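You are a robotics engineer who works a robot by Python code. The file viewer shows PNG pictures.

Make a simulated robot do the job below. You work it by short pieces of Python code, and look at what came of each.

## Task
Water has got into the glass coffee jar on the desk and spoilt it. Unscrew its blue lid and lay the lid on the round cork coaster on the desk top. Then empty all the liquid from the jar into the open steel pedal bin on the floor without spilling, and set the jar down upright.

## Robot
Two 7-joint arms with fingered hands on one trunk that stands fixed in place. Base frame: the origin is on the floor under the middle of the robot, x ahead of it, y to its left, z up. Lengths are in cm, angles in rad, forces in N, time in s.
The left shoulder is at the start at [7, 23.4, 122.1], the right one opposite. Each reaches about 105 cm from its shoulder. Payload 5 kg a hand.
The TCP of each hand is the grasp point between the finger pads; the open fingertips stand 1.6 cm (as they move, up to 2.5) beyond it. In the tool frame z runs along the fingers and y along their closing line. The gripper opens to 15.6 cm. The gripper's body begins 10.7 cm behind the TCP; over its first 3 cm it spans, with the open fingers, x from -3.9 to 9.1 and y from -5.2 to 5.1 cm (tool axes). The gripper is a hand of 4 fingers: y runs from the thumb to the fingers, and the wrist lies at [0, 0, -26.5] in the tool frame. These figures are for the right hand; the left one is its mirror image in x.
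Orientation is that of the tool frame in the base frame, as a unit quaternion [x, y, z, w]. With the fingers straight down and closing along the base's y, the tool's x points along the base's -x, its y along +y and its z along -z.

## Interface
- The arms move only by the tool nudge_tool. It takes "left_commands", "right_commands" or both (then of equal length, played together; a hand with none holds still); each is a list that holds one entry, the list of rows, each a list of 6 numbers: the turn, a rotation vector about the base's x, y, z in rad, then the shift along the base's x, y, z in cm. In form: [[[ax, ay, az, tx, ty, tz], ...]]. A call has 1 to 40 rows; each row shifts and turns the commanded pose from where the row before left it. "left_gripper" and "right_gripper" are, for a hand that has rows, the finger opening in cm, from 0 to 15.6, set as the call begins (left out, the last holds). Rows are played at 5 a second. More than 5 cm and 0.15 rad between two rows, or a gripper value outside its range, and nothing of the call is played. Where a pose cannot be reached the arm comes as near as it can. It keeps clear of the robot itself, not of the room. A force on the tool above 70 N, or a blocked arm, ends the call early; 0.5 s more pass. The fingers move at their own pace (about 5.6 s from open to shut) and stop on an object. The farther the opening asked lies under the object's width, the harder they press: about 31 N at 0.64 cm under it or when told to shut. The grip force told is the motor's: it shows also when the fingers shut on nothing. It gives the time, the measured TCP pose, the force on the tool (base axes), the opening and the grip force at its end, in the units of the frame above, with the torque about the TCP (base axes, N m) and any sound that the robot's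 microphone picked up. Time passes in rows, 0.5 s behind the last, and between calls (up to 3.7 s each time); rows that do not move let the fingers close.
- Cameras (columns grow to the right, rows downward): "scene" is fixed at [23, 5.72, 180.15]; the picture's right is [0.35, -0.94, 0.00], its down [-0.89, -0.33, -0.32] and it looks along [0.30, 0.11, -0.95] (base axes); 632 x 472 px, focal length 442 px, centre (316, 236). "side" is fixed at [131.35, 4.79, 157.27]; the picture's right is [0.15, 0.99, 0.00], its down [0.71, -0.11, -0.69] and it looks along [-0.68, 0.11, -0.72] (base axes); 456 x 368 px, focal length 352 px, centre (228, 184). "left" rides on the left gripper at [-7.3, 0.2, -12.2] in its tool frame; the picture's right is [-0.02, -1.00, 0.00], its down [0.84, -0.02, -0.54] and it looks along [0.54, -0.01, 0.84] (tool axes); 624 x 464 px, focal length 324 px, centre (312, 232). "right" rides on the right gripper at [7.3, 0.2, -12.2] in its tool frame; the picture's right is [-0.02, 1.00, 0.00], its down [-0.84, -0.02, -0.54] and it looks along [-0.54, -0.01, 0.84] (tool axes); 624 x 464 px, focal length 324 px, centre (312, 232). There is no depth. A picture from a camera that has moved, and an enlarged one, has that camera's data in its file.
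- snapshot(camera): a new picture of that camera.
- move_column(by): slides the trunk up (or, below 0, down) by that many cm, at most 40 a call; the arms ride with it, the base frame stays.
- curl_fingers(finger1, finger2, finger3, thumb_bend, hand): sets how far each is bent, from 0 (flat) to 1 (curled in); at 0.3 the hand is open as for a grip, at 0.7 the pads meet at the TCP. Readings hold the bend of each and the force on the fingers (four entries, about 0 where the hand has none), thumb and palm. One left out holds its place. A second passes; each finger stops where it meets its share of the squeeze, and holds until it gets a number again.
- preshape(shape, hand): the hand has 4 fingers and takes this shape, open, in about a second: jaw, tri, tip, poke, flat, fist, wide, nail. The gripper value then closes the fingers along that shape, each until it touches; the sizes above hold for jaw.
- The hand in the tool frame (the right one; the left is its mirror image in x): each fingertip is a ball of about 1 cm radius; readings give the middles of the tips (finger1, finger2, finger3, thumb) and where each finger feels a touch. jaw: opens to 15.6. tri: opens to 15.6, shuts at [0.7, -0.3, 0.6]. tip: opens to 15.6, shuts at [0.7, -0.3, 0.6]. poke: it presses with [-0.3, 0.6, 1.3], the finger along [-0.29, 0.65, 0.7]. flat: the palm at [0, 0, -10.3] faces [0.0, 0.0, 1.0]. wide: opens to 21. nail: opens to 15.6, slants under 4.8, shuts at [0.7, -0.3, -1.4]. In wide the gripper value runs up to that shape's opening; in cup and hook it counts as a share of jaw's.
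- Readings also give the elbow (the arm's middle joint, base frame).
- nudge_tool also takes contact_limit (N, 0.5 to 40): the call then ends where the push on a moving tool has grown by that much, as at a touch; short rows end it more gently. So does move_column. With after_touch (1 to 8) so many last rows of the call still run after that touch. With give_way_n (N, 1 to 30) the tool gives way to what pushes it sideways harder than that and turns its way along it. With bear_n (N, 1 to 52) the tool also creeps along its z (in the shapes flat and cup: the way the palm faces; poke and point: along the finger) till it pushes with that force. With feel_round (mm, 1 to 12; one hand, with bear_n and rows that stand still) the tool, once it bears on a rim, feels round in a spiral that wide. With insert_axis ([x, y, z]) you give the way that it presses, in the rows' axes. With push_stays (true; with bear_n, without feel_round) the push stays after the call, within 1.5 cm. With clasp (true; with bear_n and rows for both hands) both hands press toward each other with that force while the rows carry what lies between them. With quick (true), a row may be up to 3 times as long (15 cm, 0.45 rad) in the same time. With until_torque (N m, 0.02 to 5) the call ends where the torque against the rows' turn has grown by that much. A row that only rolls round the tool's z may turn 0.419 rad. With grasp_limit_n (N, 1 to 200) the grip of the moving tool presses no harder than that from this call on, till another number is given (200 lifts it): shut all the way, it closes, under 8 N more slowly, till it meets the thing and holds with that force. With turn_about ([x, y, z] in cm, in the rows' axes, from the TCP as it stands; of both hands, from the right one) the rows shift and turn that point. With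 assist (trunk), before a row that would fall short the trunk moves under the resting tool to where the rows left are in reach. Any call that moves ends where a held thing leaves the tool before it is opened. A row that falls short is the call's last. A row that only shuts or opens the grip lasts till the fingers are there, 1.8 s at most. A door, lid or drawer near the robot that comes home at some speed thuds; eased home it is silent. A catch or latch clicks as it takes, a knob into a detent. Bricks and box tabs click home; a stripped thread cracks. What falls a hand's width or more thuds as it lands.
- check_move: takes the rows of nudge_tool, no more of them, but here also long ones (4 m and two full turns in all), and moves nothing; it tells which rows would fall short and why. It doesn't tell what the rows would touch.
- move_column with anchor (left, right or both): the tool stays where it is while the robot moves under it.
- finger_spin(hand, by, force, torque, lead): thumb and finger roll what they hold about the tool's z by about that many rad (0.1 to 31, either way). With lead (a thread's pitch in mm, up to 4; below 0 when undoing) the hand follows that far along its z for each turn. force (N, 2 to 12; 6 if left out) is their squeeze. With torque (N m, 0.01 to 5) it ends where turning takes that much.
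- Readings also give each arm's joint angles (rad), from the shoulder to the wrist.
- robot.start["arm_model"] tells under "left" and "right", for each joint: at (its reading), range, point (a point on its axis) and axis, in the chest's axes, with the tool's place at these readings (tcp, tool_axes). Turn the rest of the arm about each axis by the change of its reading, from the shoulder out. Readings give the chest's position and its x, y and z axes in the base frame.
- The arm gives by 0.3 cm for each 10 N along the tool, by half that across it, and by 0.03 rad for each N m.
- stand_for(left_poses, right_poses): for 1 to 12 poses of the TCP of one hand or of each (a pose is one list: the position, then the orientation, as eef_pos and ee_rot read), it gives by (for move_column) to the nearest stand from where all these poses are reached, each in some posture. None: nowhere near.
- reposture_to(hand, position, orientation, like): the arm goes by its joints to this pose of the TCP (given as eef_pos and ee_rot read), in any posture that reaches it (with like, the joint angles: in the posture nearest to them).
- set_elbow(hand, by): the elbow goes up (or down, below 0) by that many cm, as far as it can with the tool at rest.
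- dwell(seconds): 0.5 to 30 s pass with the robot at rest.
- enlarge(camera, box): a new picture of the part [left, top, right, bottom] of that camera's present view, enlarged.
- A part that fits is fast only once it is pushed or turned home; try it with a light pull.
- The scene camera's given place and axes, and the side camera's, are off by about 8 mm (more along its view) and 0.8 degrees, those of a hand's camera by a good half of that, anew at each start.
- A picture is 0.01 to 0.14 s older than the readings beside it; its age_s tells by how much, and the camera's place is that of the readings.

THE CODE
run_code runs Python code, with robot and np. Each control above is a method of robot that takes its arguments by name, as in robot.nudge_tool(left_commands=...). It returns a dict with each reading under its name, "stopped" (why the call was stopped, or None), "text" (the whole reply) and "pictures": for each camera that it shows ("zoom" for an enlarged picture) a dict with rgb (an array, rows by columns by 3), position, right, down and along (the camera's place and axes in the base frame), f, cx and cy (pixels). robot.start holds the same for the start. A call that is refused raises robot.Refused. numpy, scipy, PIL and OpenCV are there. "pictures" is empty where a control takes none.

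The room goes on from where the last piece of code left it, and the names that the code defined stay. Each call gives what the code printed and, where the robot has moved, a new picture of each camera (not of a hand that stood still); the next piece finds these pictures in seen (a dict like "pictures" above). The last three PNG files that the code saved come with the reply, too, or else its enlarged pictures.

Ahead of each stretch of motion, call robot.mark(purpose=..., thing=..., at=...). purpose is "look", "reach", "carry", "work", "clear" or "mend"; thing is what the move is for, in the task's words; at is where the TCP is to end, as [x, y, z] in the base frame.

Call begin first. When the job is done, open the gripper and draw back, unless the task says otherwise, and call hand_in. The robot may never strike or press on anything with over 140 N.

Request:
begin()

```text
The code runs in /workdir/runs/start0.
time_s: 0.0
left_eef_pos: [56.94, 51.37, 116.88]
left_ee_rot: [0.0, 1.0, 0.0, 0.0]
left_wrist_force: [0.9, 0.1, 0.4]
left_wrist_torque: [-0.02, 0.0, -0.01]
left_grip_width: 15.58
left_grasp_force: 0.2
left_shape: jaw
left_bend: [0.3, 0.3, 0.3, 0.3]
left_finger forces: [0.0, 0.1, 0.1, 0.1, 0.1, 0.0]
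left_fingertips: [[-2.2, 8.81, 0.63], [2.25, 8.8, 0.64], [2.21, -8.78, 0.61], [-2.18, -8.82, 0.6]]
left_joint angles: [1.754, 1.339, -1.299, 1.707, 1.682, -2.011, 1.97]
left_elbow: [17.84, 56.96, 125.07]
right_eef_pos: [61.54, -4.72, 114.2]
right_ee_rot: [-0.001, 1.0, 0.001, 0.0]
right_wrist_force: [0.3, -0.4, -0.3]
right_wrist_torque: [0.01, 0.02, 0.01]
right_grip_width: 15.58
right_grasp_force: 0.1
right_shape: jaw
right_bend: [0.3, 0.3, 0.3, 0.3]
right_finger forces: [0.0, 0.0, 0.0, 0.0, 0.1, 0.0]
right_fingertips: [[2.25, 8.72, 0.6], [-2.2, 8.68, 0.62], [-2.22, -8.7, 0.58], [2.22, -8.64, 0.56]]
right_joint angles: [1.539, 0.494, -1.115, 1.724, 1.613, -2.011, -0.337]
right_elbow: [39.11, -37.07, 122.5]
trunk travel left (down, up): [-60.7, 33.3]
chest position: [-0.08, -0.03, 122.05]
chest axes: [[1.0, 0.0, -0.0002], [0.0, 1.0, -0.0002], [0.0002, 0.0002, 1.0]]
at 0 s; pictures: scene, right, left, side
```

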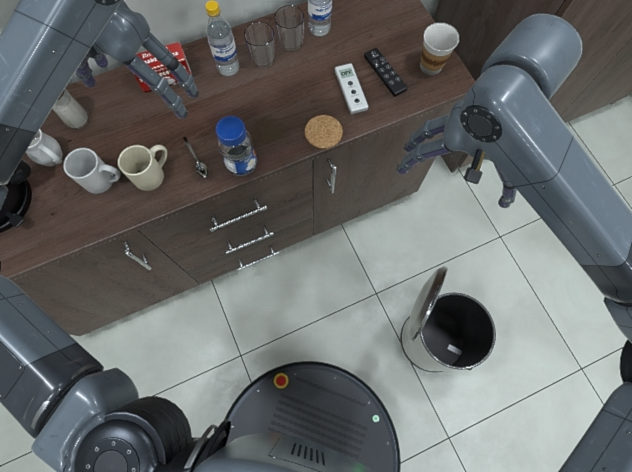

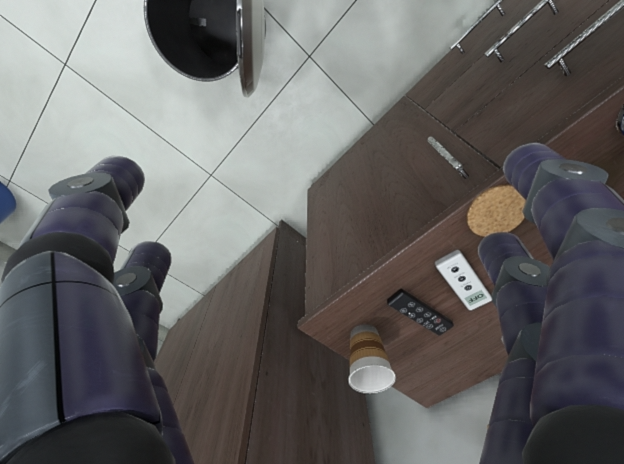

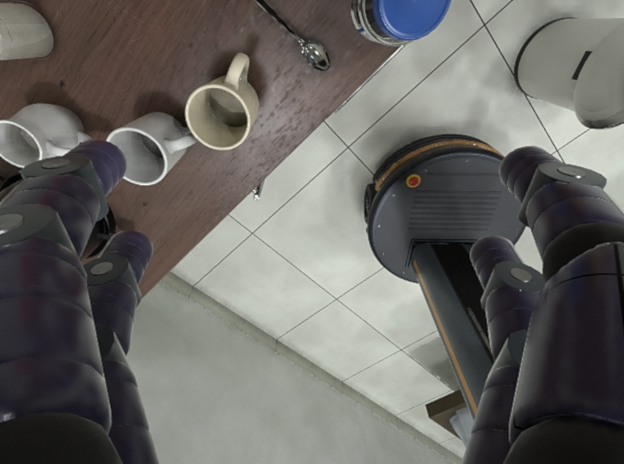

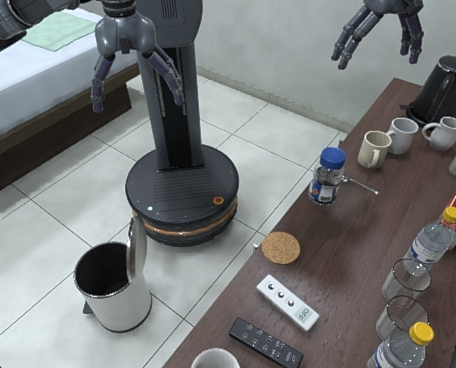

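```python
import json
from PIL import Image
print(robot.start.keys())
print(json.dumps(robot.start['arm_model'],indent=None, default=lambda o:o.tolist()))
for k,v in robot.start['pictures'].items():
    print(k,{a:(np.round(b,4).tolist() if a!='rgb' else b.shape) for a,b in v.items()})
P0=robot.start['pictures']
def save(p,name):
    Image.fromarray(p['rgb']).save(name)
def zoom(cam,box,name=None):
    r=robot.enlarge(camera=cam,box=box)
    p=r['pictures']['zoom']
    if name: save(p,name)
    return p
z1=zoom('scene',[195,100,285,190],'z1.png')
z2=zoom('side',[290,135,370,215],'z2.png')
z3=zoom('left',[330,0,470,90],'z3.png')
for z in (z1,z2,z3): print({a:(np.round(b,4).tolist() if a!='rgb' else b.shape) for a,b in z.items()})
```

```text
dict_keys(['stopped', 'text', 'time_s', 'left_eef_pos', 'left_ee_rot', 'left_wrist_force', 'left_wrist_torque', 'left_grip_width', 'left_grasp_force', 'left_shape', 'left_bend', 'left_finger forces', 'left_fingertips', 'left_joint angles', 'left_elbow', 'right_eef_pos', 'right_ee_rot', 'right_wrist_force', 'right_wrist_torque', 'right_grip_width', 'right_grasp_force', 'right_shape', 'right_bend', 'right_finger forces', 'right_fingertips', 'right_joint angles', 'right_elbow', 'trunk travel left (down, up)', 'chest position', 'chest axes', 'pictures', 'arm_model'])
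{"left": {"at": [1.75371, 1.33849, -1.29835, 1.70746, 1.68215, -2.0101, 1.97048], "range": [[-1.15192, 2.96706], [-0.40143, 2.56563], [-2.56563, 2.56563], [0.03491, 2.51327], [-2.86234, 2.86234], [-2.00713, 2.00713], [-3.00197, 3.00197]], "point": [[6.98, 15.68, 0.01], [6.98, 23.34, 0.01], [9.37, 33.6, 0.46], [17.8, 56.81, 2.92], [30.2, 55.11, 9.0], [56.79, 51.23, 21.23], [56.8, 51.23, 15.73]], "axis": [[0.0, -1.0, -0.0002], [-0.1821, -0.0002, 0.9833], [-0.2264, -0.9731, -0.0421], [0.4328, -0.0618, -0.8993], [-0.8336, 0.3523, -0.4254], [-0.3891, -0.9212, -0.0005], [-0.0003, -0.0004, 1.0]], "slides": [false, false, false, false, false, false, false], "tcp": [56.8, 51.24, -5.23], "tool_axes": [[-1.0, 0.0001, -0.0003], [0.0001, 1.0, 0.0004], [0.0003, 0.0004, -1.0]]}, "right": {"at": [1.53921, 0.49375, -1.11561, 1.72491, 1.61251, -2.0101, -0.33685], "range": [[-1.15192, 2.96706], [-0.40143, 2.56563], [-2.56563, 2.56563], [0.03491, 2.51327], [-2.86234, 2.86234], [-2.00713, 2.00713], [-3.00197, 3.00197]], "point": [[6.98, -15.72, 0.01], [6.98, -23.38, 0.01], [16.26, -28.37, -0.29], [39.35, -37.43, 0.43], [46.47, -27.02, 6.31], [61.46, -4.71, 18.53], [61.46, -4.71, 13.03]], "axis": [[0.0, -1.0, -0.0002], [-0.0314, 0.0002, -0.9995], [0.8802, -0.4739, -0.0277], [-0.18, -0.3873, 0.9042], [0.2989, 0.8542, 0.4253], [0.9438, -0.3304, 0.0003], [0.0003, 0.0, -1.0]], "slides": [false, false, false, false, false, false, false], "tcp": [61.47, -4.71, -7.93], "tool_axes": [[-1.0, -0.0001, -0.0003], [-0.0001, 1.0, 0.0], [0.0003, 0.0, -1.0]]}}
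scene {'position': [23.0, 5.72, 180.15], 'right': [0.349, -0.9371, 0.0], 'down': [-0.8881, -0.3307, -0.3192], 'along': [0.2991, 0.1114, -0.9477], 'f': 442.0, 'cx': 316.0, 'cy': 236.0, 'age_s': 0.04, 'rgb': (472, 632, 3)}
right {'position': [54.16, -4.37, 126.37], 'right': [0.0226, 0.9997, -0.0007], 'down': [0.8384, -0.0186, 0.5446], 'along': [0.5445, -0.0128, -0.8387], 'f': 324.5, 'cx': 312.0, 'cy': 232.0, 'age_s': 0.022, 'rgb': (464, 624, 3)}
left {'position': [64.25, 51.48, 128.91], 'right': [0.0246, -0.9997, 0.0009], 'down': [-0.8367, -0.0201, 0.5473], 'along': [-0.5471, -0.0142, -0.837], 'f': 324.5, 'cx': 312.0, 'cy': 232.0, 'age_s': 0.027, 'rgb': (464, 624, 3)}
side {'position': [131.35, 4.79, 157.27], 'right': [0.1531, 0.9882, 0.0], 'down': [0.715, -0.1108, -0.6903], 'along': [-0.6822, 0.1057, -0.7235], 'f': 351.9, 'cx': 228.0, 'cy': 184.0, 'age_s': 0.031, 'rgb': (368, 456, 3)}
{'position': [23.0, 5.72, 180.15], 'right': [0.349, -0.9371, 0.0], 'down': [-0.8881, -0.3307, -0.3192], 'along': [0.2991, 0.1114, -0.9477], 'f': 2317.8, 'cx': 714.6, 'cy': 713.2, 'age_s': 0.04, 'rgb': (472, 632, 3)}
{'position': [131.35, 4.79, 157.27], 'right': [0.1531, 0.9882, 0.0], 'down': [0.715, -0.1108, -0.6903], 'along': [-0.6822, 0.1057, -0.7235], 'f': 1618.8, 'cx': -241.2, 'cy': 225.4, 'age_s': 0.031, 'rgb': (368, 456, 3)}
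{'position': [64.25, 51.48, 128.91], 'right': [0.0246, -0.9997, 0.0009], 'down': [-0.8367, -0.0201, 0.5473], 'along': [-0.5471, -0.0142, -0.837], 'f': 1446.3, 'cx': -80.2, 'cy': 1034.1, 'age_s': 0.027, 'rgb': (464, 624, 3)}
at 0 s; pictures: z1.png, z2.png, z3.png
```

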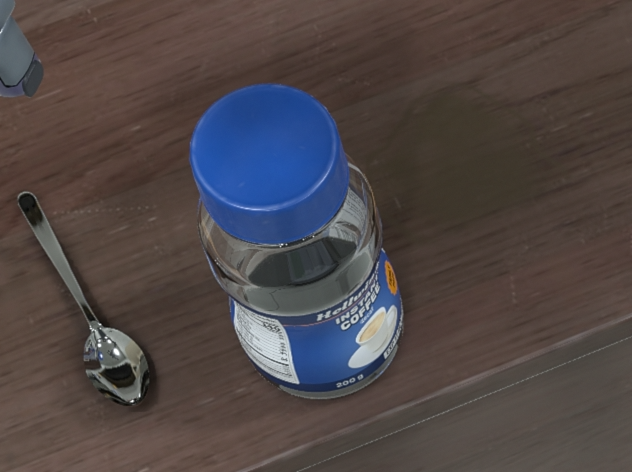

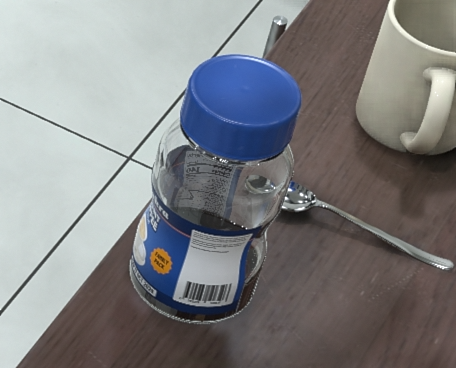

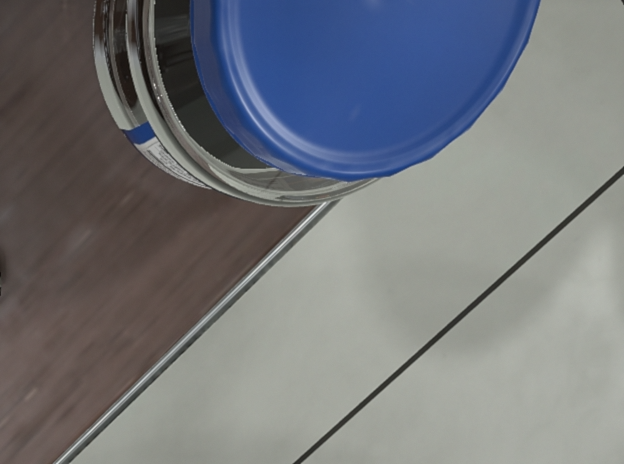

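```python
def ray(p,u,v):
    d=np.array(p['along'])+np.array(p['right'])*(u-p['cx'])/p['f']+np.array(p['down'])*(v-p['cy'])/p['f']
    return np.array(p['position'],float),d/np.linalg.norm(d)
def tri(*obs):
    A=np.zeros((3,3));b=np.zeros(3)
    rs=[ray(*o) for o in obs]
    for o,d in rs:
        M=np.eye(3)-np.outer(d,d);A+=M;b+=M@o
    X=np.linalg.solve(A,b)
    return X,[float(np.linalg.norm(np.cross(X-o,d))) for o,d in rs]
def onz(p,u,v,z):
    o,d=ray(p,u,v);return o+d*(z-o[2])/d[2]
def proj(p,X):
    X=np.array(X,float)-np.array(p['position'])
    z=X@np.array(p['along'])
    return np.stack([p['cx']+p['f']*(X@np.array(p['right']))/z,p['cy']+p['f']*(X@np.array(p['down']))/z],-1)
print('lid top',tri((z1,265,147),(z2,245,92)))
z4=zoom('scene',[290,100,370,160],'z1.png')
z5=zoom('side',[240,215,320,280],'z2.png')
z6=zoom('right',[440,170,560,260],'z3.png')
for z in (z4,z5,z6): print({a:(np.round(b,4).tolist() if a!='rgb' else b.shape) for a,b in z.items()})
```

```text
lid top (array([66.8655324 , 42.61218514, 95.30390366]), [0.37974646517477084, 0.3797464651747661])
{'position': [23.0, 5.72, 180.15], 'right': [0.349, -0.9371, 0.0], 'down': [-0.8881, -0.3307, -0.3192], 'along': [0.2991, 0.1114, -0.9477], 'f': 3476.7, 'cx': 205.9, 'cy': 1069.9, 'age_s': 0.04, 'rgb': (472, 632, 3)}
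{'position': [131.35, 4.79, 157.27], 'right': [0.1531, 0.9882, 0.0], 'down': [0.715, -0.1108, -0.6903], 'along': [-0.6822, 0.1057, -0.7235], 'f': 1992.3, 'cx': -66.4, 'cy': -175.5, 'age_s': 0.031, 'rgb': (368, 456, 3)}
{'position': [54.16, -4.37, 126.37], 'right': [0.0226, 0.9997, -0.0007], 'down': [0.8384, -0.0186, 0.5446], 'along': [0.5445, -0.0128, -0.8387], 'f': 1673.0, 'cx': -657.2, 'cy': 319.6, 'age_s': 0.022, 'rgb': (464, 624, 3)}
at 0 s; pictures: z1.png, z2.png, z3.png
```

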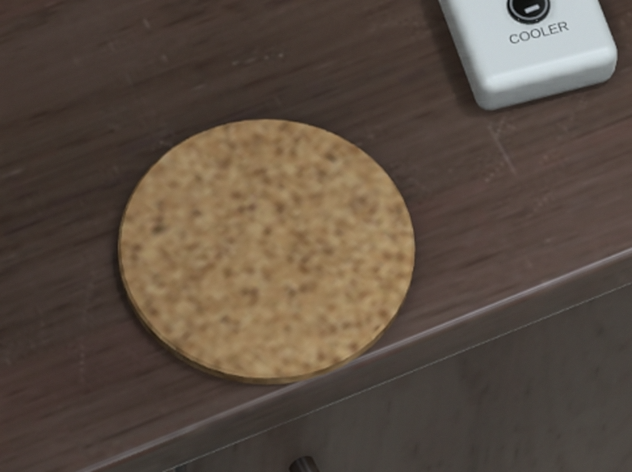

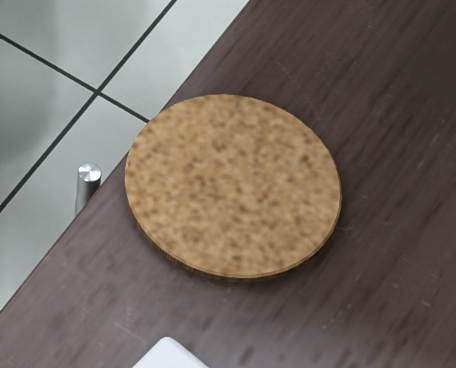

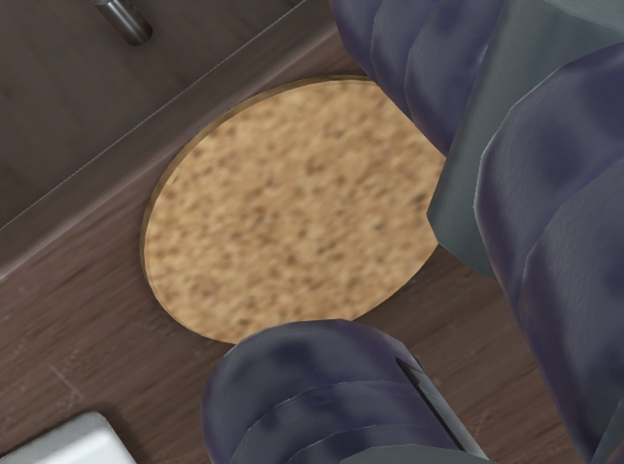

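```python
z7=zoom('scene',[370,255,530,385],'z1.png')
z8=zoom('side',[40,205,190,340],'z2.png')
z9=zoom('right',[130,0,290,110],'z3.png')
for z in (z7,z8,z9): print({a:(np.round(b,4).tolist() if a!='rgb' else b.shape) for a,b in z.items()})
```

```text
{'position': [23.0, 5.72, 180.15], 'right': [0.349, -0.9371, 0.0], 'down': [-0.8881, -0.3307, -0.3192], 'along': [0.2991, 0.1114, -0.9477], 'f': 1604.6, 'cx': -170.5, 'cy': -69.0, 'age_s': 0.04, 'rgb': (472, 632, 3)}
{'position': [131.35, 4.79, 157.27], 'right': [0.1531, 0.9882, 0.0], 'down': [0.715, -0.1108, -0.6903], 'along': [-0.6822, 0.1057, -0.7235], 'f': 959.3, 'cx': 536.0, 'cy': -57.2, 'age_s': 0.031, 'rgb': (368, 456, 3)}
{'position': [54.16, -4.37, 126.37], 'right': [0.0226, 0.9997, -0.0007], 'down': [0.8384, -0.0186, 0.5446], 'along': [0.5445, -0.0128, -0.8387], 'f': 1265.5, 'cx': 709.8, 'cy': 904.8, 'age_s': 0.022, 'rgb': (464, 624, 3)}
at 0 s; pictures: z1.png, z2.png, z3.png
```

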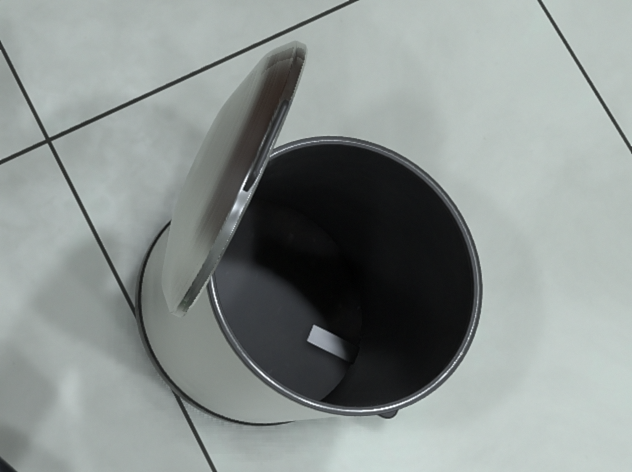

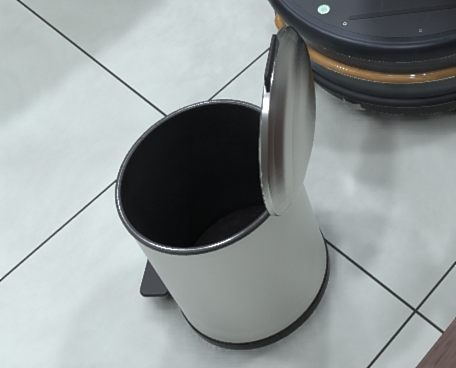

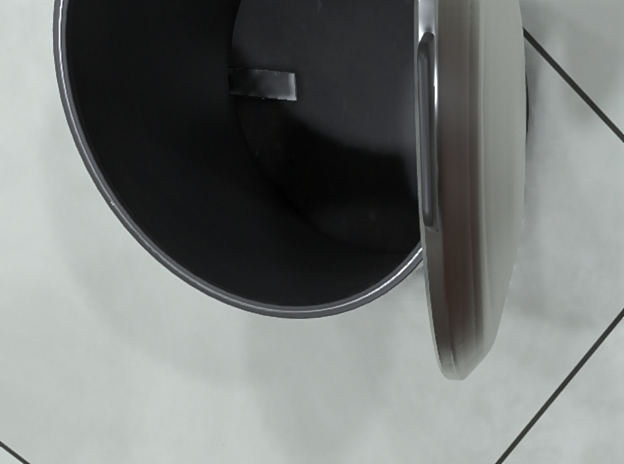

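```python
from scipy.optimize import least_squares
from scipy.spatial.transform import Rotation as R
def fitcircle(obs,x0,fixz=None):
    def res(x):
        out=[]
        for p,pts in obs:
            for u,v in pts:
                z=x[2] if fixz is None else fixz
                X=onz(p,u,v,z); out.append(np.hypot(X[0]-x[0],X[1]-x[1])-x[3])
        if fixz is not None: out.append(x[2]-fixz)
        return out
    s=least_squares(res,x0);return np.round(s.x,2),np.round(np.std(s.fun),2)
rim7=[(330,136),(400,152),(455,200),(482,285),(455,365),(400,405),(345,416),(280,396),(230,345),(210,290),(275,149)]
rim8=[(116,190),(130,145),(165,115),(215,99),(255,105),(125,225),(150,249),(180,256),(225,247),(262,222)]
rim9=[(53,20),(58,90),(80,170),(120,230),(180,285),(240,311),(300,318),(360,307),(410,272)]
print('bin rim',fitcircle([(z7,rim7),(z8,rim8),(z9,rim9)],[40,-30,30,11]))
for z in (26,28,30,32):
    print(z,[fitcircle([o],[40,-30,z,11],z) for o in [(z7,rim7),(z8,rim8),(z9,rim9)]])
print('bin base',fitcircle([(z7,[(136,290),(150,345),(200,405),(270,425),(145,255)])],[40,-30,0,11],0),fitcircle([(z8,[(185,322),(240,349),(290,333),(320,300),(329,260)])],[40,-30,0,11],0))
co4=[(265,119),(119,245),(415,245),(265,378),(160,158),(375,160),(160,337),(370,343)]
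co5=[(125,175),(220,94),(341,195),(245,276),(160,113),(305,125),(160,243),(315,250)]
co6=[(146,250),(170,175),(230,117),(340,80),(180,320),(230,342),(400,288)]
print('coaster',fitcircle([(z4,co4),(z5,co5),(z6,co6)],[70,20,78,5]))
for z in (76,77,78,79,80):
    print(z,[fitcircle([o],[70,20,z,5],z) for o in [(z4,co4),(z5,co5),(z6,co6)]])
lid1=[(265,85),(192,150),(340,145),(268,210),(215,103),(320,103),(212,192),(320,188)]
lid2=[(188,85),(235,55),(301,98),(255,127),(210,115),(285,72)]
print('lid',fitcircle([(z1,lid1),(z2,lid2)],[67,42,95,3]))
b1=[(325,399),(280,388),(380,375),(402,335)]
b2=[(130,280),(160,312),(200,323),(240,310),(262,275)]
print('jarbase',fitcircle([(z1,b1),(z2,b2)],[67,42,78,4]))
print('binlid top',tri((z7,247,192),(z8,272,40),(z9,428,130)))
```

```text
bin rim (array([ 54.47, -31.08,  36.31,  12.25]), np.float64(0.26))
26 [(array([ 56.78, -33.56,  26.  ,  13.03]), np.float64(0.18)), (array([ 47.93, -33.87,  26.  ,  13.48]), np.float64(0.2)), (array([ 54.67, -34.73,  26.  ,  13.34]), np.float64(0.12))]
28 [(array([ 56.34, -33.05,  28.  ,  12.86]), np.float64(0.17)), (array([ 49.21, -33.28,  28.  ,  13.27]), np.float64(0.2)), (array([ 54.66, -34.13,  28.  ,  13.08]), np.float64(0.11))]
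30 [(array([ 55.9 , -32.54,  30.  ,  12.69]), np.float64(0.17)), (array([ 50.48, -32.69,  30.  ,  13.07]), np.float64(0.2)), (array([ 54.65, -33.52,  30.  ,  12.81]), np.float64(0.11))]
32 [(array([ 55.46, -32.03,  32.  ,  12.52]), np.float64(0.17)), (array([ 51.75, -32.1 ,  32.  ,  12.86]), np.float64(0.19)), (array([ 54.64, -32.92,  32.  ,  12.54]), np.float64(0.11))]
bin base (array([-174720.02,  123058.79,       0.  ,  213761.18]), np.float64(2.15)) (array([ 52.82, -31.65,   0.  ,  12.68]), np.float64(0.06))
coaster (array([82.28, 26.1 , 78.98,  4.94]), np.float64(0.37))
76 [(array([84.57, 26.4 , 76.  ,  5.1 ]), np.float64(0.01)), (array([80.41, 27.26, 76.  ,  5.14]), np.float64(0.03)), (array([83.4 , 28.04, 76.  ,  5.22]), np.float64(0.02))]
77 [(array([83.97, 26.2 , 77.  ,  5.05]), np.float64(0.01)), (array([81.03, 26.98, 77.  ,  5.07]), np.float64(0.03)), (array([82.82, 27.4 , 77.  ,  5.12]), np.float64(0.02))]
78 [(array([83.38, 26.  , 78.  ,  5.  ]), np.float64(0.01)), (array([81.66, 26.71, 78.  ,  5.01]), np.float64(0.03)), (array([82.24, 26.75, 78.  ,  5.02]), np.float64(0.02))]
79 [(array([82.79, 25.81, 79.  ,  4.95]), np.float64(0.01)), (array([82.29, 26.43, 79.  ,  4.95]), np.float64(0.03)), (array([81.66, 26.11, 79.  ,  4.91]), np.float64(0.02))]
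80 [(array([82.2 , 25.61, 80.  ,  4.9 ]), np.float64(0.01)), (array([82.91, 26.15, 80.  ,  4.88]), np.float64(0.03)), (array([81.08, 25.47, 80.  ,  4.81]), np.float64(0.02))]
lid (array([66.68, 42.44, 95.56,  3.12]), np.float64(0.31))
jarbase (array([66.81, 42.69, 80.41,  4.47]), np.float64(0.2))
binlid top (array([ 53.66327933, -16.51133577,  61.89648812]), [1.5853343586114335, 0.520329488098696, 1.9428792658996992])
at 0 s; pictures: none, as the robot has not moved
```

```python
import cv2
def overlay(p,rings,name,scale=2,pts=None):
    im=cv2.resize(np.ascontiguousarray(p['rgb']),None,fx=scale,fy=scale,interpolation=cv2.INTER_CUBIC)
    t=np.linspace(0,2*np.pi,73)
    for (x,y,z,r) in rings:
        X=np.stack([x+r*np.cos(t),y+r*np.sin(t),z+0*t],1)
        for q in proj(p,X)*scale:
            cv2.circle(im,(int(round(q[0])),int(round(q[1]))),1,(255,255,0),-1)
    if pts is not None:
        for q in proj(p,pts)*scale: cv2.drawMarker(im,(int(round(q[0])),int(round(q[1]))),(255,0,0),cv2.MARKER_CROSS,10,1)
    Image.fromarray(im).save(name)
s=P0['scene']
for nm,(u,v),z in [('edgeL',(10,275),78.3),('edgeM',(240,181),78.3),('edgeR',(474,86),78.3),('spoon bowl',(201,170),79),('spoon end',(185,138),79),('mug',(135,160),88),('mug handle',(165,152),85),('bottle cap',(212,7),100),('bottle base',(228,68),78.3),('glass',(263,58),78.3),('remote',(358,110),79),('box',(165,70),85)]:
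    print(nm,np.round(onz(s,u,v,z),1))
print(fitcircle([(z1,lid1)],[67,42,95,3],95.5),fitcircle([(z2,lid2)],[67,42,95,3],95.5))
c1=fitcircle([(z1,lid1)],[67,42,95,3],95.5)[0];c2=fitcircle([(z2,lid2)],[67,42,95,3],95.5)[0]
za=zoom('scene',[200,110,275,182]);zb=zoom('side',[295,143,360,210])
prof=[(95.5,3.12),(92.5,3.15),(89.5,4.1),(79,4.1)]
overlay(za,[(c1[0],c1[1],z,r) for z,r in prof],'z1.png')
overlay(zb,[(c2[0],c2[1],z,r) for z,r in prof],'z2.png',3)
zc=zoom('side',[70,0,210,125],'z3.png')
```

```text
edgeL [20.8 82.  78.3]
edgeM [62.2 40.9 78.3]
edgeR [111.   -7.8  78.3]
spoon bowl [61.3 51.2 79. ]
spoon end [68.3 59.1 79. ]
mug [54.9 62.7 88. ]
mug handle [60.4 58.8 85. ]
bottle cap [ 92.4  57.3 100. ]
bottle base [92.9 57.9 78.3]
glass [99.5 50.1 78.3]
remote [92.1 19.5 79. ]
box [82.  69.6 85. ]
(array([66.66, 42.09, 95.5 ,  3.07]), np.float64(0.04)) (array([66.79, 42.93, 95.5 ,  3.14]), np.float64(0.03))
at 0 s; pictures: z1.png, z2.png, z3.png
```

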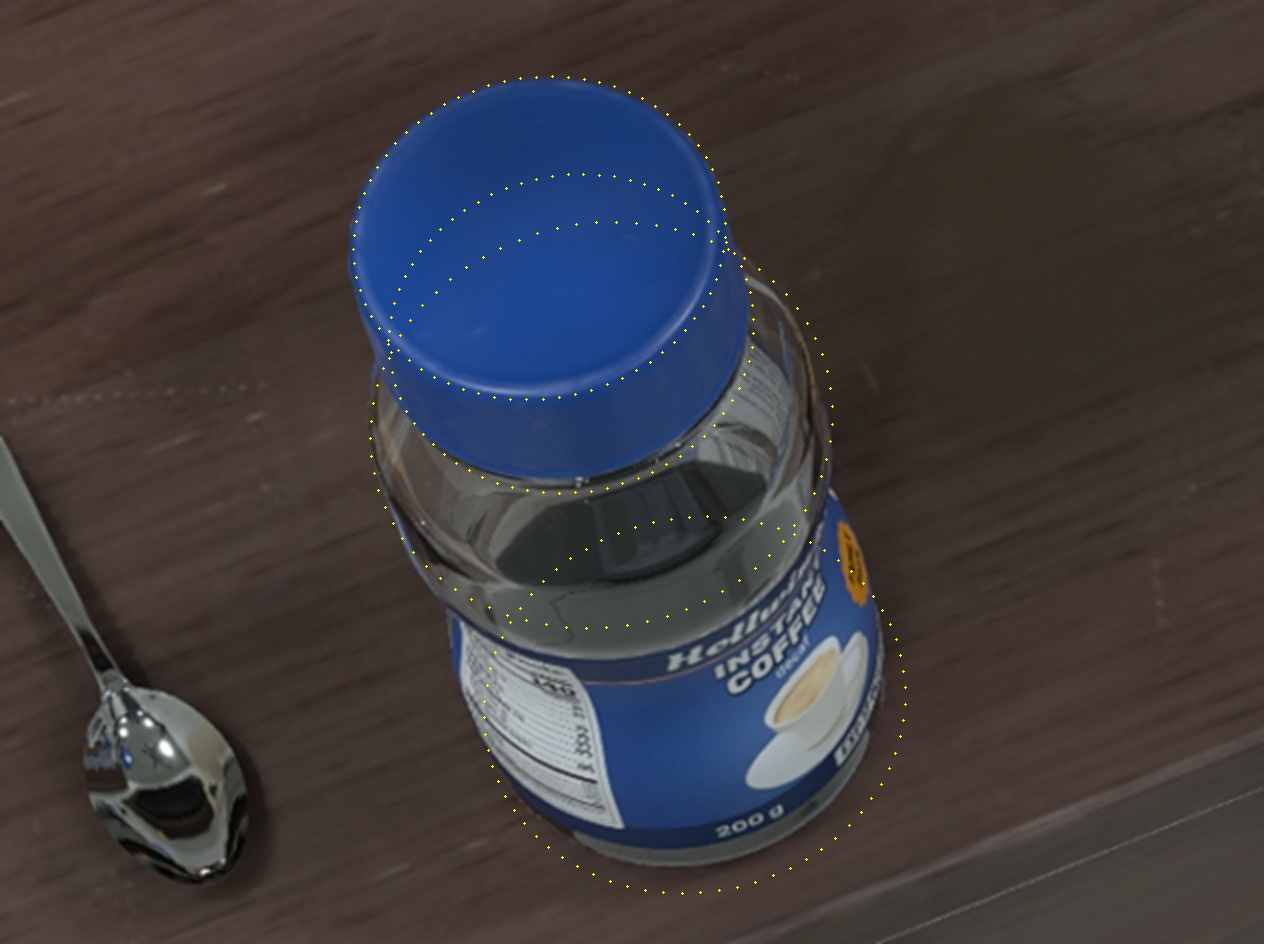

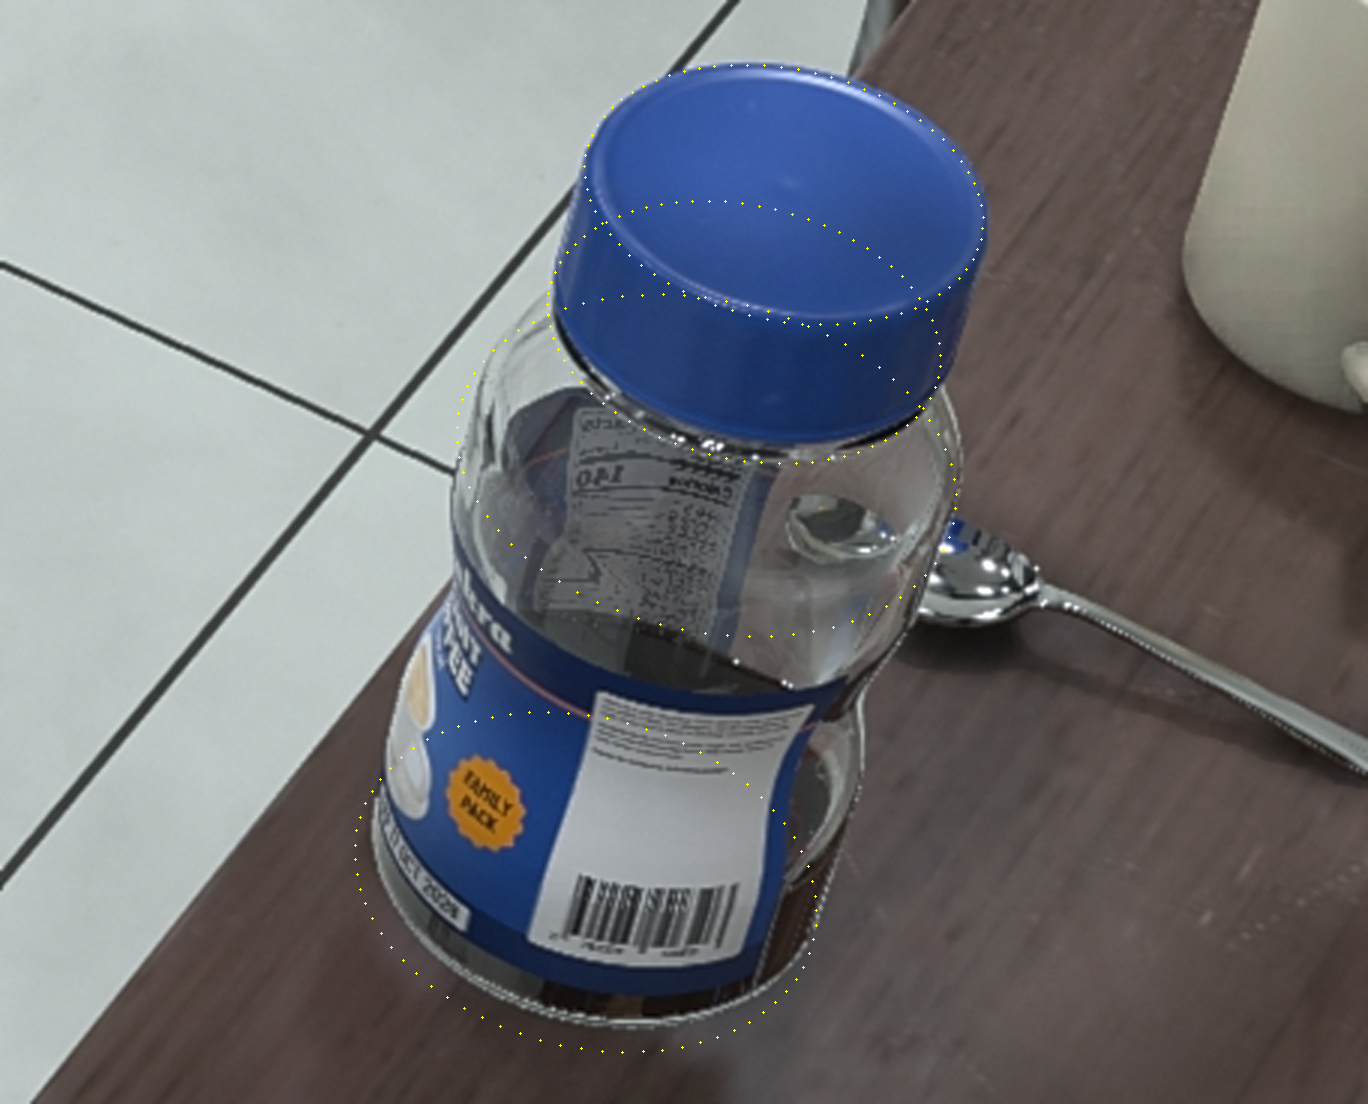

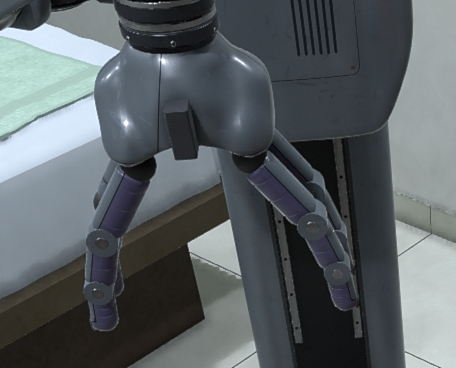

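```python
AM=robot.start['arm_model']
def fk(side,q,chest=(0,0,122.05),full=False):
    m=AM[side];Rm=np.eye(3);t=np.zeros(3);pts=[]
    for i in range(7):
        p=np.array(m['point'][i]);a=np.array(m['axis'][i]);a=a/np.linalg.norm(a)
        pts.append(Rm@p+t+chest)
        Ri=R.from_rotvec(a*(q[i]-m['at'][i])).as_matrix()
        t=t+Rm@(p-Ri@p);Rm=Rm@Ri
    P=Rm@np.array(m['tcp'])+t+chest;O=Rm@np.array(m['tool_axes']).T
    return (P,O,np.array(pts)) if full else (P,O)
def ik(side,P,O,q0,cz=122.05,w=0.02):
    rg=np.array(AM[side]['range']);q0=np.clip(q0,rg[:,0]+1e-3,rg[:,1]-1e-3)
    def res(q):
        p,o=fk(side,q,(0,0,cz))
        return np.r_[(p-P)/10,R.from_matrix(o@O.T).as_rotvec()*3,w*(q-q0)]
    s=least_squares(res,q0,bounds=(rg[:,0],rg[:,1]))
    return s.x,np.linalg.norm(s.fun[:6])
def side_O(a,up=1,pitch=0):
    z=np.array([np.cos(a)*np.cos(pitch),np.sin(a)*np.cos(pitch),-np.sin(pitch)]);x=np.array([0,0,up*1.0]);x=x-z*(x@z);x/=np.linalg.norm(x)
    return np.stack([x,np.cross(z,x),z],1)
D0=np.diag([-1.,1,-1])
def down_O(a): return R.from_rotvec([0,0,a]).as_matrix()@D0
qR=np.array(robot.start['right_joint angles']);qL=np.array(robot.start['left_joint angles'])
J=np.array([66.7,42.4])
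from scipy.spatial.transform import Slerp
def track(side,q,poses,cz):
    out=[]
    for P,O in poses:
        q,e=ik(side,np.array(P,float),O,q,cz);out.append((q,e))
    return out
def lin(P0_,O0,P1,O1,n,long=False):
    rv=R.from_matrix(O1@O0.T).as_rotvec()
    if long: a=np.linalg.norm(rv);rv=rv/a*(a-2*np.pi)
    return [(np.array(P0_)+(np.array(P1)-np.array(P0_))*s,R.from_rotvec(rv*s).as_matrix()@O0) for s in np.linspace(0,1,n+1)[1:]]
cz=110
for up in (1,-1):
  for long in (False,True):
    if up==-1 and long: continue
    p,o=fk('right',qR,(0,0,cz))
    tr=track('right',qR,lin(p,o,[*J,85.5],side_O(np.radians(48),up),12,long),cz)
    print(up,long,np.round(tr[-1][0],2),np.round([e for q,e in tr],2))
    q=tr[-1][0];print('  elbow',np.round(fk('right',q,(0,0,cz),True)[2][3],1))
    p,o=fk('right',q,(0,0,cz))
    tr=track('right',q,lin(p,o,[56,-40,80],side_O(np.radians(0),up),8)+lin([56,-40,80],side_O(0,up),[54.5,-40,48],side_O(0,up),4),cz)
    print('   bin',np.round(tr[-1][0],2),np.round([e for q,e in tr],2),np.round(fk('right',tr[-1][0],(0,0,cz),True)[2][3],1))
def pose7(P,O): return [*map(float,P),*map(float,R.from_matrix(O).as_quat())]
r=robot.stand_for(left_poses=[pose7([*J,94.5],D0),pose7([82.3,26.1,81],D0),pose7([82.3,26.1,90],D0)],right_poses=[pose7([*J,85.5],side_O(np.radians(48))),pose7([54.5,-40,48],side_O(0))])
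print(r['text'])
```

```text
1 False [ 0.33 -0.4  -0.84  1.13 -0.73 -0.11  2.3 ] [0.   0.   0.   0.   0.   0.   0.   0.   0.   0.   0.   0.01]
  elbow [19.2 -7.4 81. ]
   bin [-0.3  -0.02  0.29  1.15 -0.41  0.77  1.94] [0. 0. 0. 0. 0. 0. 0. 0. 0. 0. 0. 0.] [ -0.2 -23.5  75.5]
1 True [ 1.76 -0.4  -2.57  1.18 -0.39 -0.86 -1.82] [0. 0. 0. 0. 0. 0. 0. 0. 0. 0. 0. 0.]
  elbow [ 38.6  -8.1 113.2]
   bin [ 0.79  0.79 -2.42  1.08 -1.01 -1.51 -1.64] [0. 0. 0. 0. 0. 0. 0. 0. 0. 0. 0. 0.] [ 23.8 -46.9  89.7]
-1 False [ 0.99 -0.08 -1.6   1.1  -1.01 -0.47  0.53] [0. 0. 0. 0. 0. 0. 0. 0. 0. 0. 0. 0.]
  elbow [ 36.  -17.4  90.9]
   bin [ 0.44  0.91 -1.78  1.05 -1.4  -1.31  1.43] [0. 0. 0. 0. 0. 0. 0. 0. 0. 0. 0. 0.] [ 16.8 -49.1  87.9]
by: None
at 0 s; pictures: scene, side
```

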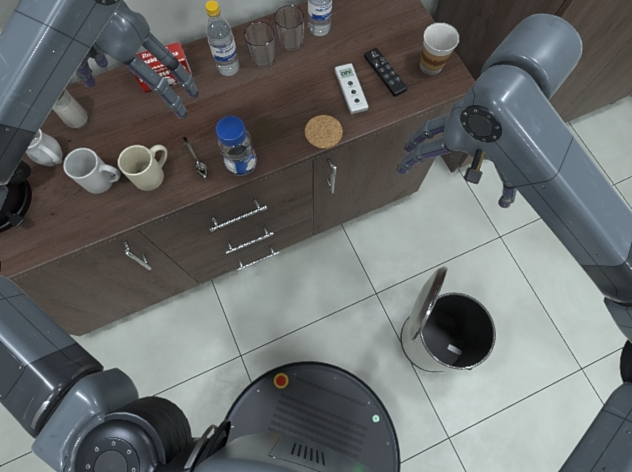

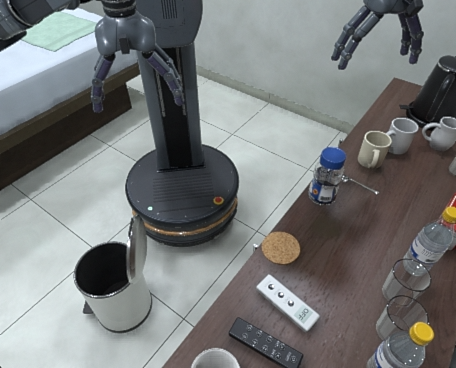

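```python
def sf(l=None,r=None):
    k={}
    if l:k['left_poses']=[pose7(*x) for x in l]
    if r:k['right_poses']=[pose7(*x) for x in r]
    return robot.stand_for(**k)['text']
for a in (0,90,180,270):
    O=down_O(np.radians(a))
    print(a,'lid',sf(l=[([*J,94.5],O)]),'| coaster',sf(l=[([82.3,26.1,81],O)]),'| above',sf(l=[([82.3,26.1,90],O)]), '| right lid',sf(r=[([*J,94.5],O)]))
for a in (30,45,55,65):
    print(a,'R jar up',sf(r=[([*J,85.5],side_O(np.radians(a)))]),'| dn',sf(r=[([*J,85.5],side_O(np.radians(a),-1))]))
print('bin',sf(r=[([54.5,-40,48],side_O(0))]),sf(r=[([54.5,-40,48],side_O(0,-1))]))
for side in ('left','right'):
    p=np.array(AM[side]['point']);print([round(np.linalg.norm(p[i]-p[j]),2) for i,j in ((1,3),(3,5),(1,5))])
    for e in (0.035,0.1,0.2,0.3,0.5):
        q=np.array(AM[side]['at']);q[3]=e;pp=fk(side,q,full=True)[2];print(e,np.linalg.norm(pp[5]-pp[1]))
```

```text
0 lid by: 0.0 | coaster by: None | above by: None | right lid by: None
90 lid by: 0.0 | coaster by: None | above by: None | right lid by: None
180 lid by: 0.0 | coaster by: None | above by: None | right lid by: None
270 lid by: 0.0 | coaster by: None | above by: None | right lid by: None
30 R jar up by: -30.0 | dn by: -30.0
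45 R jar up by: -30.0 | dn by: -30.0
55 R jar up by: -40.0 | dn by: -30.0
65 R jar up by: -30.0 | dn by: -30.0
bin by: -20.0 by: -20.0
[np.float64(35.3), np.float64(43.44), np.float64(60.9)]
0.035 77.90532198737125
0.1 78.23143220363845
0.2 78.57348649727486
0.3 78.72127975926396
0.5 78.43305985216023
[np.float64(35.29), np.float64(43.44), np.float64(60.49)]
0.035 77.90197023247451
0.1 78.22933152384532
0.2 78.5733089115143
0.3 78.72301897253304
0.5 78.43859412602703
at 0 s; pictures: scene, side
```

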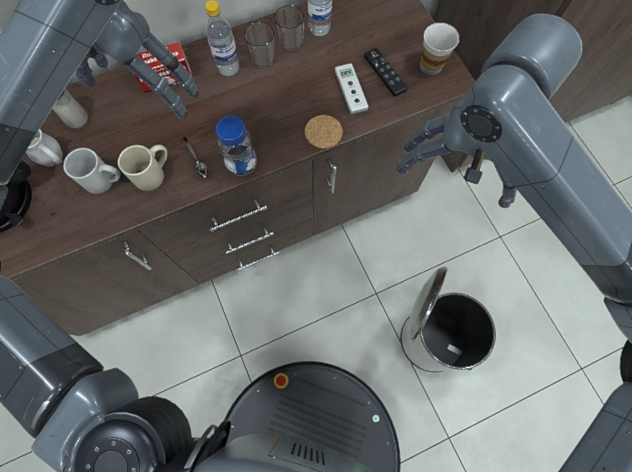

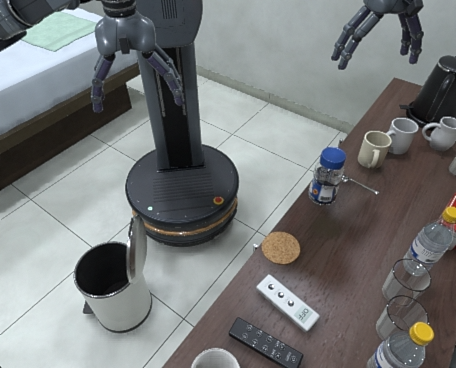

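```python
st={'left':(np.array(robot.start['left_eef_pos']),R.from_quat(robot.start['left_ee_rot']).as_matrix()),'right':(np.array(robot.start['right_eef_pos']),R.from_quat(robot.start['right_ee_rot']).as_matrix())}
def rows_from(P,O,poses):
    rows=[]
    for p,o in poses:
        rows.append([*map(float,R.from_matrix(o@O.T).as_rotvec()),*map(float,np.array(p)-P)]);P,O=np.array(p,float),o
    return rows
def chk(side,poses):
    r=robot.check_move(**{side+'_commands':[rows_from(*st[side],poses)]});return r['text']
for dz in (0,10,15,20,30):
    print(dz,'L coaster:',chk('left',[([66.7,42.4,100+dz],D0),([82.3,26.1,88+dz],D0),([82.3,26.1,81+dz],D0)]))
for dz in (0,10,15,20,25,30):
  for up in (1,-1):
    a=np.radians(45);d=np.array([np.cos(a),np.sin(a),0]);G=np.array([*J,85.5+dz])
    print(dz,up,'R jar:',chk('right',[(G-16*d,side_O(a,up)),(G,side_O(a,up))]))
```

```text
0 L coaster: every row is in reach
left fingertips at the last pose, as now bent (base frame): [[84.4, 34.8, 80.4], [80.0, 34.8, 80.4], [80.0, 17.2, 80.4], [84.4, 17.2, 80.4]]
10 L coaster: every row is in reach
left fingertips at the last pose, as now bent (base frame): [[84.4, 34.8, 90.4], [80.0, 34.8, 90.4], [80.0, 17.2, 90.4], [84.4, 17.2, 90.4]]
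15 L coaster: every row is in reach
left fingertips at the last pose, as now bent (base frame): [[84.4, 34.8, 95.4], [80.0, 34.8, 95.4], [80.0, 17.2, 95.4], [84.4, 17.2, 95.4]]
20 L coaster: every row is in reach
left fingertips at the last pose, as now bent (base frame): [[84.4, 34.8, 100.4], [80.0, 34.8, 100.4], [80.0, 17.2, 100.4], [84.4, 17.2, 100.4]]
30 L coaster: every row is in reach
left fingertips at the last pose, as now bent (base frame): [[84.4, 34.8, 110.4], [80.0, 34.8, 110.4], [80.0, 17.2, 110.4], [84.4, 17.2, 110.4]]
0 1 R jar: every row is in reach
right fingertips at the last pose, as now bent (base frame): [[73.2, 36.7, 87.7], [73.2, 36.7, 83.3], [60.9, 49.0, 83.3], [60.9, 49.0, 87.7]]
0 -1 R jar: every row is in reach
right fingertips at the last pose, as now bent (base frame): [[60.9, 49.0, 83.3], [60.9, 49.0, 87.7], [73.2, 36.7, 87.7], [73.2, 36.7, 83.3]]
10 1 R jar: every row is in reach
right fingertips at the last pose, as now bent (base frame): [[73.2, 36.7, 97.7], [73.2, 36.7, 93.3], [60.9, 49.0, 93.3], [60.9, 49.0, 97.7]]
10 -1 R jar: every row is in reach
right fingertips at the last pose, as now bent (base frame): [[60.9, 49.0, 93.3], [60.9, 49.0, 97.7], [73.2, 36.7, 97.7], [73.2, 36.7, 93.3]]
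15 1 R jar: every row is in reach
right fingertips at the last pose, as now bent (base frame): [[73.2, 36.7, 102.7], [73.2, 36.7, 98.3], [60.9, 49.0, 98.3], [60.9, 49.0, 102.7]]
15 -1 R jar: every row is in reach
right fingertips at the last pose, as now bent (base frame): [[60.9, 49.0, 98.3], [60.9, 49.0, 102.7], [73.2, 36.7, 102.7], [73.2, 36.7, 98.3]]
20 1 R jar: every row is in reach
right fingertips at the last pose, as now bent (base frame): [[73.2, 36.7, 107.7], [73.2, 36.7, 103.3], [60.9, 49.0, 103.3], [60.9, 49.0, 107.7]]
20 -1 R jar: every row is in reach
right fingertips at the last pose, as now bent (base frame): [[60.9, 49.0, 103.3], [60.9, 49.0, 107.7], [73.2, 36.7, 107.7], [73.2, 36.7, 103.3]]
25 1 R jar: every row is in reach
right fingertips at the last pose, as now bent (base frame): [[73.2, 36.7, 112.7], [73.2, 36.7, 108.3], [60.9, 49.0, 108.3], [60.9, 49.0, 112.7]]
25 -1 R jar: every row is in reach
right fingertips at the last pose, as now bent (base frame): [[60.9, 49.0, 108.3], [60.9, 49.0, 112.7], [73.2, 36.7, 112.7], [73.2, 36.7, 108.3]]
30 1 R jar: every row is in reach
right fingertips at the last pose, as now bent (base frame): [[73.2, 36.7, 117.7], [73.2, 36.7, 113.3], [60.9, 49.0, 113.3], [60.9, 49.0, 117.7]]
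30 -1 R jar: every row is in reach
right fingertips at the last pose, as now bent (base frame): [[60.9, 49.0, 113.3], [60.9, 49.0, 117.7], [73.2, 36.7, 117.7], [73.2, 36.7, 113.3]]
at 0 s; pictures: scene, side
```

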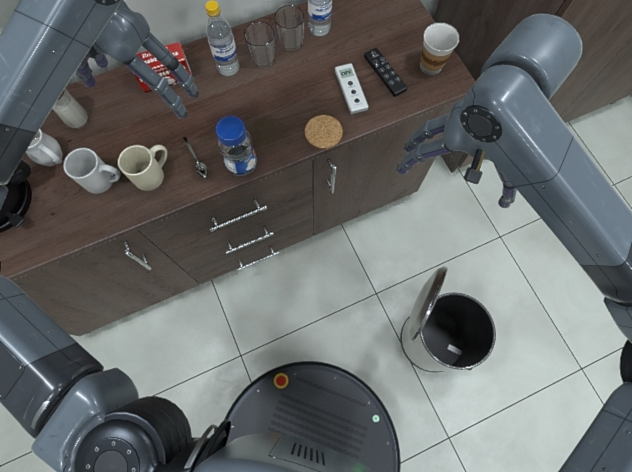

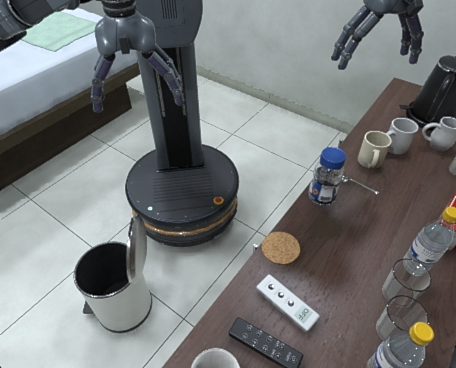

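```python
last=None
def upd(r,show=True):
    global last
    last=r
    for s in ('left','right'):
        if s+'_eef_pos' in r: st[s]=(np.array(r[s+'_eef_pos'],float),R.from_quat(r[s+'_ee_rot']).as_matrix())
    if show: print(r['text'])
    return r
def ease(n,ramp=0.3):
    t=(np.arange(n)+0.5)/n
    v=np.minimum(1,np.minimum(t,1-t)/ramp);v=np.sin(v*np.pi/2)
    return np.cumsum(v)/v.sum()
def bez(pts,s):
    pts=[np.array(p,float) for p in pts]
    def f(t):
        q=list(pts)
        while len(q)>1:q=[q[i]*(1-t)+q[i+1]*t for i in range(len(q)-1)]
        return q[0]
    T=np.linspace(0,1,201);C=np.array([f(t) for t in T]);L=np.r_[0,np.cumsum(np.linalg.norm(np.diff(C,axis=0),axis=1))]
    if L[-1]<1e-9: return [C[0] for x in s]
    return [f(np.interp(x*L[-1],L,T)) for x in s]
def rots(O,rv,s): return [R.from_rotvec(np.array(rv)*x).as_matrix()@O for x in s]
def rvto(O,O1): return R.from_matrix(O1@O.T).as_rotvec()
def stats(rows):
    a=np.array(rows);return len(a),np.round(np.linalg.norm(a[:,:3],axis=1).max(),3),np.round(np.linalg.norm(a[:,3:],axis=1).max(),2)
A=np.radians(45);dA=np.array([np.cos(A),np.sin(A),0]);G=np.array([*J,85.6])
robot.mark(purpose='reach',thing='glass coffee jar and its blue lid',at=[float(x) for x in G])
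r=upd(robot.move_column(by=-15),False)
print(r['stopped'],st['left'][0],st['right'][0],r['chest position'])
def plan(n):
    s=ease(n,0.3 if n<30 else 0.2)
    P,O=st['right'];pre=G-10*dA
    pr=list(zip(bez([P,P+[-8,12,-6],pre-11*dA,pre],s),rots(O,rvto(O,side_O(A,-1)),np.r_[ease(n-4),np.ones(4)])))
    P,O=st['left']
    pl=list(zip(bez([P,[*J,101.6]],s),rots(O,O[:,2]*4.6,s)))
    return rows_from(*st['left'],pl),rows_from(*st['right'],pr)
rl,rr=plan(22);print(stats(rl),stats(rr))
c=robot.check_move(left_commands=[rl],right_commands=[rr]);print(c['text'])
if c['text'].startswith('every row is in reach'):
    try:
        r=upd(robot.nudge_tool(left_commands=[rl],right_commands=[rr],left_gripper=8.0,right_gripper=13.0))
    except robot.Refused as e:
        print('refused',e)
        rl,rr=plan(38);print(stats(rl),stats(rr))
        r=upd(robot.nudge_tool(left_commands=[rl],right_commands=[rr],left_gripper=8.0,right_gripper=13.0))
```

```text
None [ 56.84  51.41 101.84] [61.46 -4.66 99.24] [0.01, 0.04, 107.16]
(22, np.float64(0.267), np.float64(0.78)) (22, np.float64(0.122), np.float64(2.6))
every row is in reach
left fingertips at the last pose, as now bent (base frame): [[57.7, 43.5, 101.1], [58.1, 39.1, 101.1], [75.6, 41.1, 101.1], [75.1, 45.5, 101.1]]
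right fingertips at the last pose, as now bent (base frame): [[53.9, 41.9, 83.4], [53.9, 41.9, 87.8], [66.2, 29.5, 87.7], [66.2, 29.5, 83.3]]
refused row 4 steps farther than a row can; nothing moved
(38, np.float64(0.142), np.float64(0.41)) (38, np.float64(0.065), np.float64(1.38))
time_s: 10.3
left_eef_pos: [66.64, 42.11, 101.65]
left_ee_rot: [0.746, -0.666, -0.001, 0.001]
left_wrist_force: [0.4, 0.1, 0.6]
left_wrist_torque: [0.01, 0.03, 0.01]
left_grip_width: 7.95
left_grasp_force: 0.0
left_shape: jaw
left_bend: [0.5, 0.5, 0.5, 0.49]
left_finger forces: [0.1, 0.0, 0.0, 0.0, 0.1, 0.0]
left_fingertips: [[-2.16, 4.84, 0.56], [2.23, 4.84, 0.61], [2.19, -4.94, 0.49], [-2.26, -4.97, 0.62]]
left_joint angles: [1.752, 1.021, -1.34, 1.487, 1.641, -1.963, -2.538]
left_elbow: [27.3, 51.94, 111.9]
right_eef_pos: [59.65, 35.27, 85.39]
right_ee_rot: [-0.269, 0.655, 0.27, 0.652]
right_wrist_force: [-0.7, -0.7, 0.3]
right_wrist_torque: [-0.04, -0.03, 0.03]
right_grip_width: 12.96
right_grasp_force: 0.0
right_shape: jaw
right_bend: [0.37, 0.37, 0.37, 0.37]
right_finger forces: [0.1, 0.1, 0.0, 0.0, 0.0, 0.0]
right_fingertips: [[2.09, 7.43, 0.63], [-2.22, 7.49, 0.69], [-2.2, -7.47, 0.62], [2.17, -7.49, 0.65]]
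right_joint angles: [1.105, 0.152, -1.772, 1.581, -0.723, -0.784, 0.346]
right_elbow: [38.08, -25.29, 90.95]
left joints allow a turn about the tool's z of: [0.349, -5.411]
right joints allow a turn about the tool's z of: [2.618, -4.189]
trunk travel left (down, up): [-45.7, 48.3]
chest position: [0.01, 0.0, 107.2]
chest axes: [[1.0, 0.0, -0.0002], [0.0, 1.0, -0.0002], [0.0002, 0.0002, 1.0]]
at 10 s; pictures: scene, right, left, side
```

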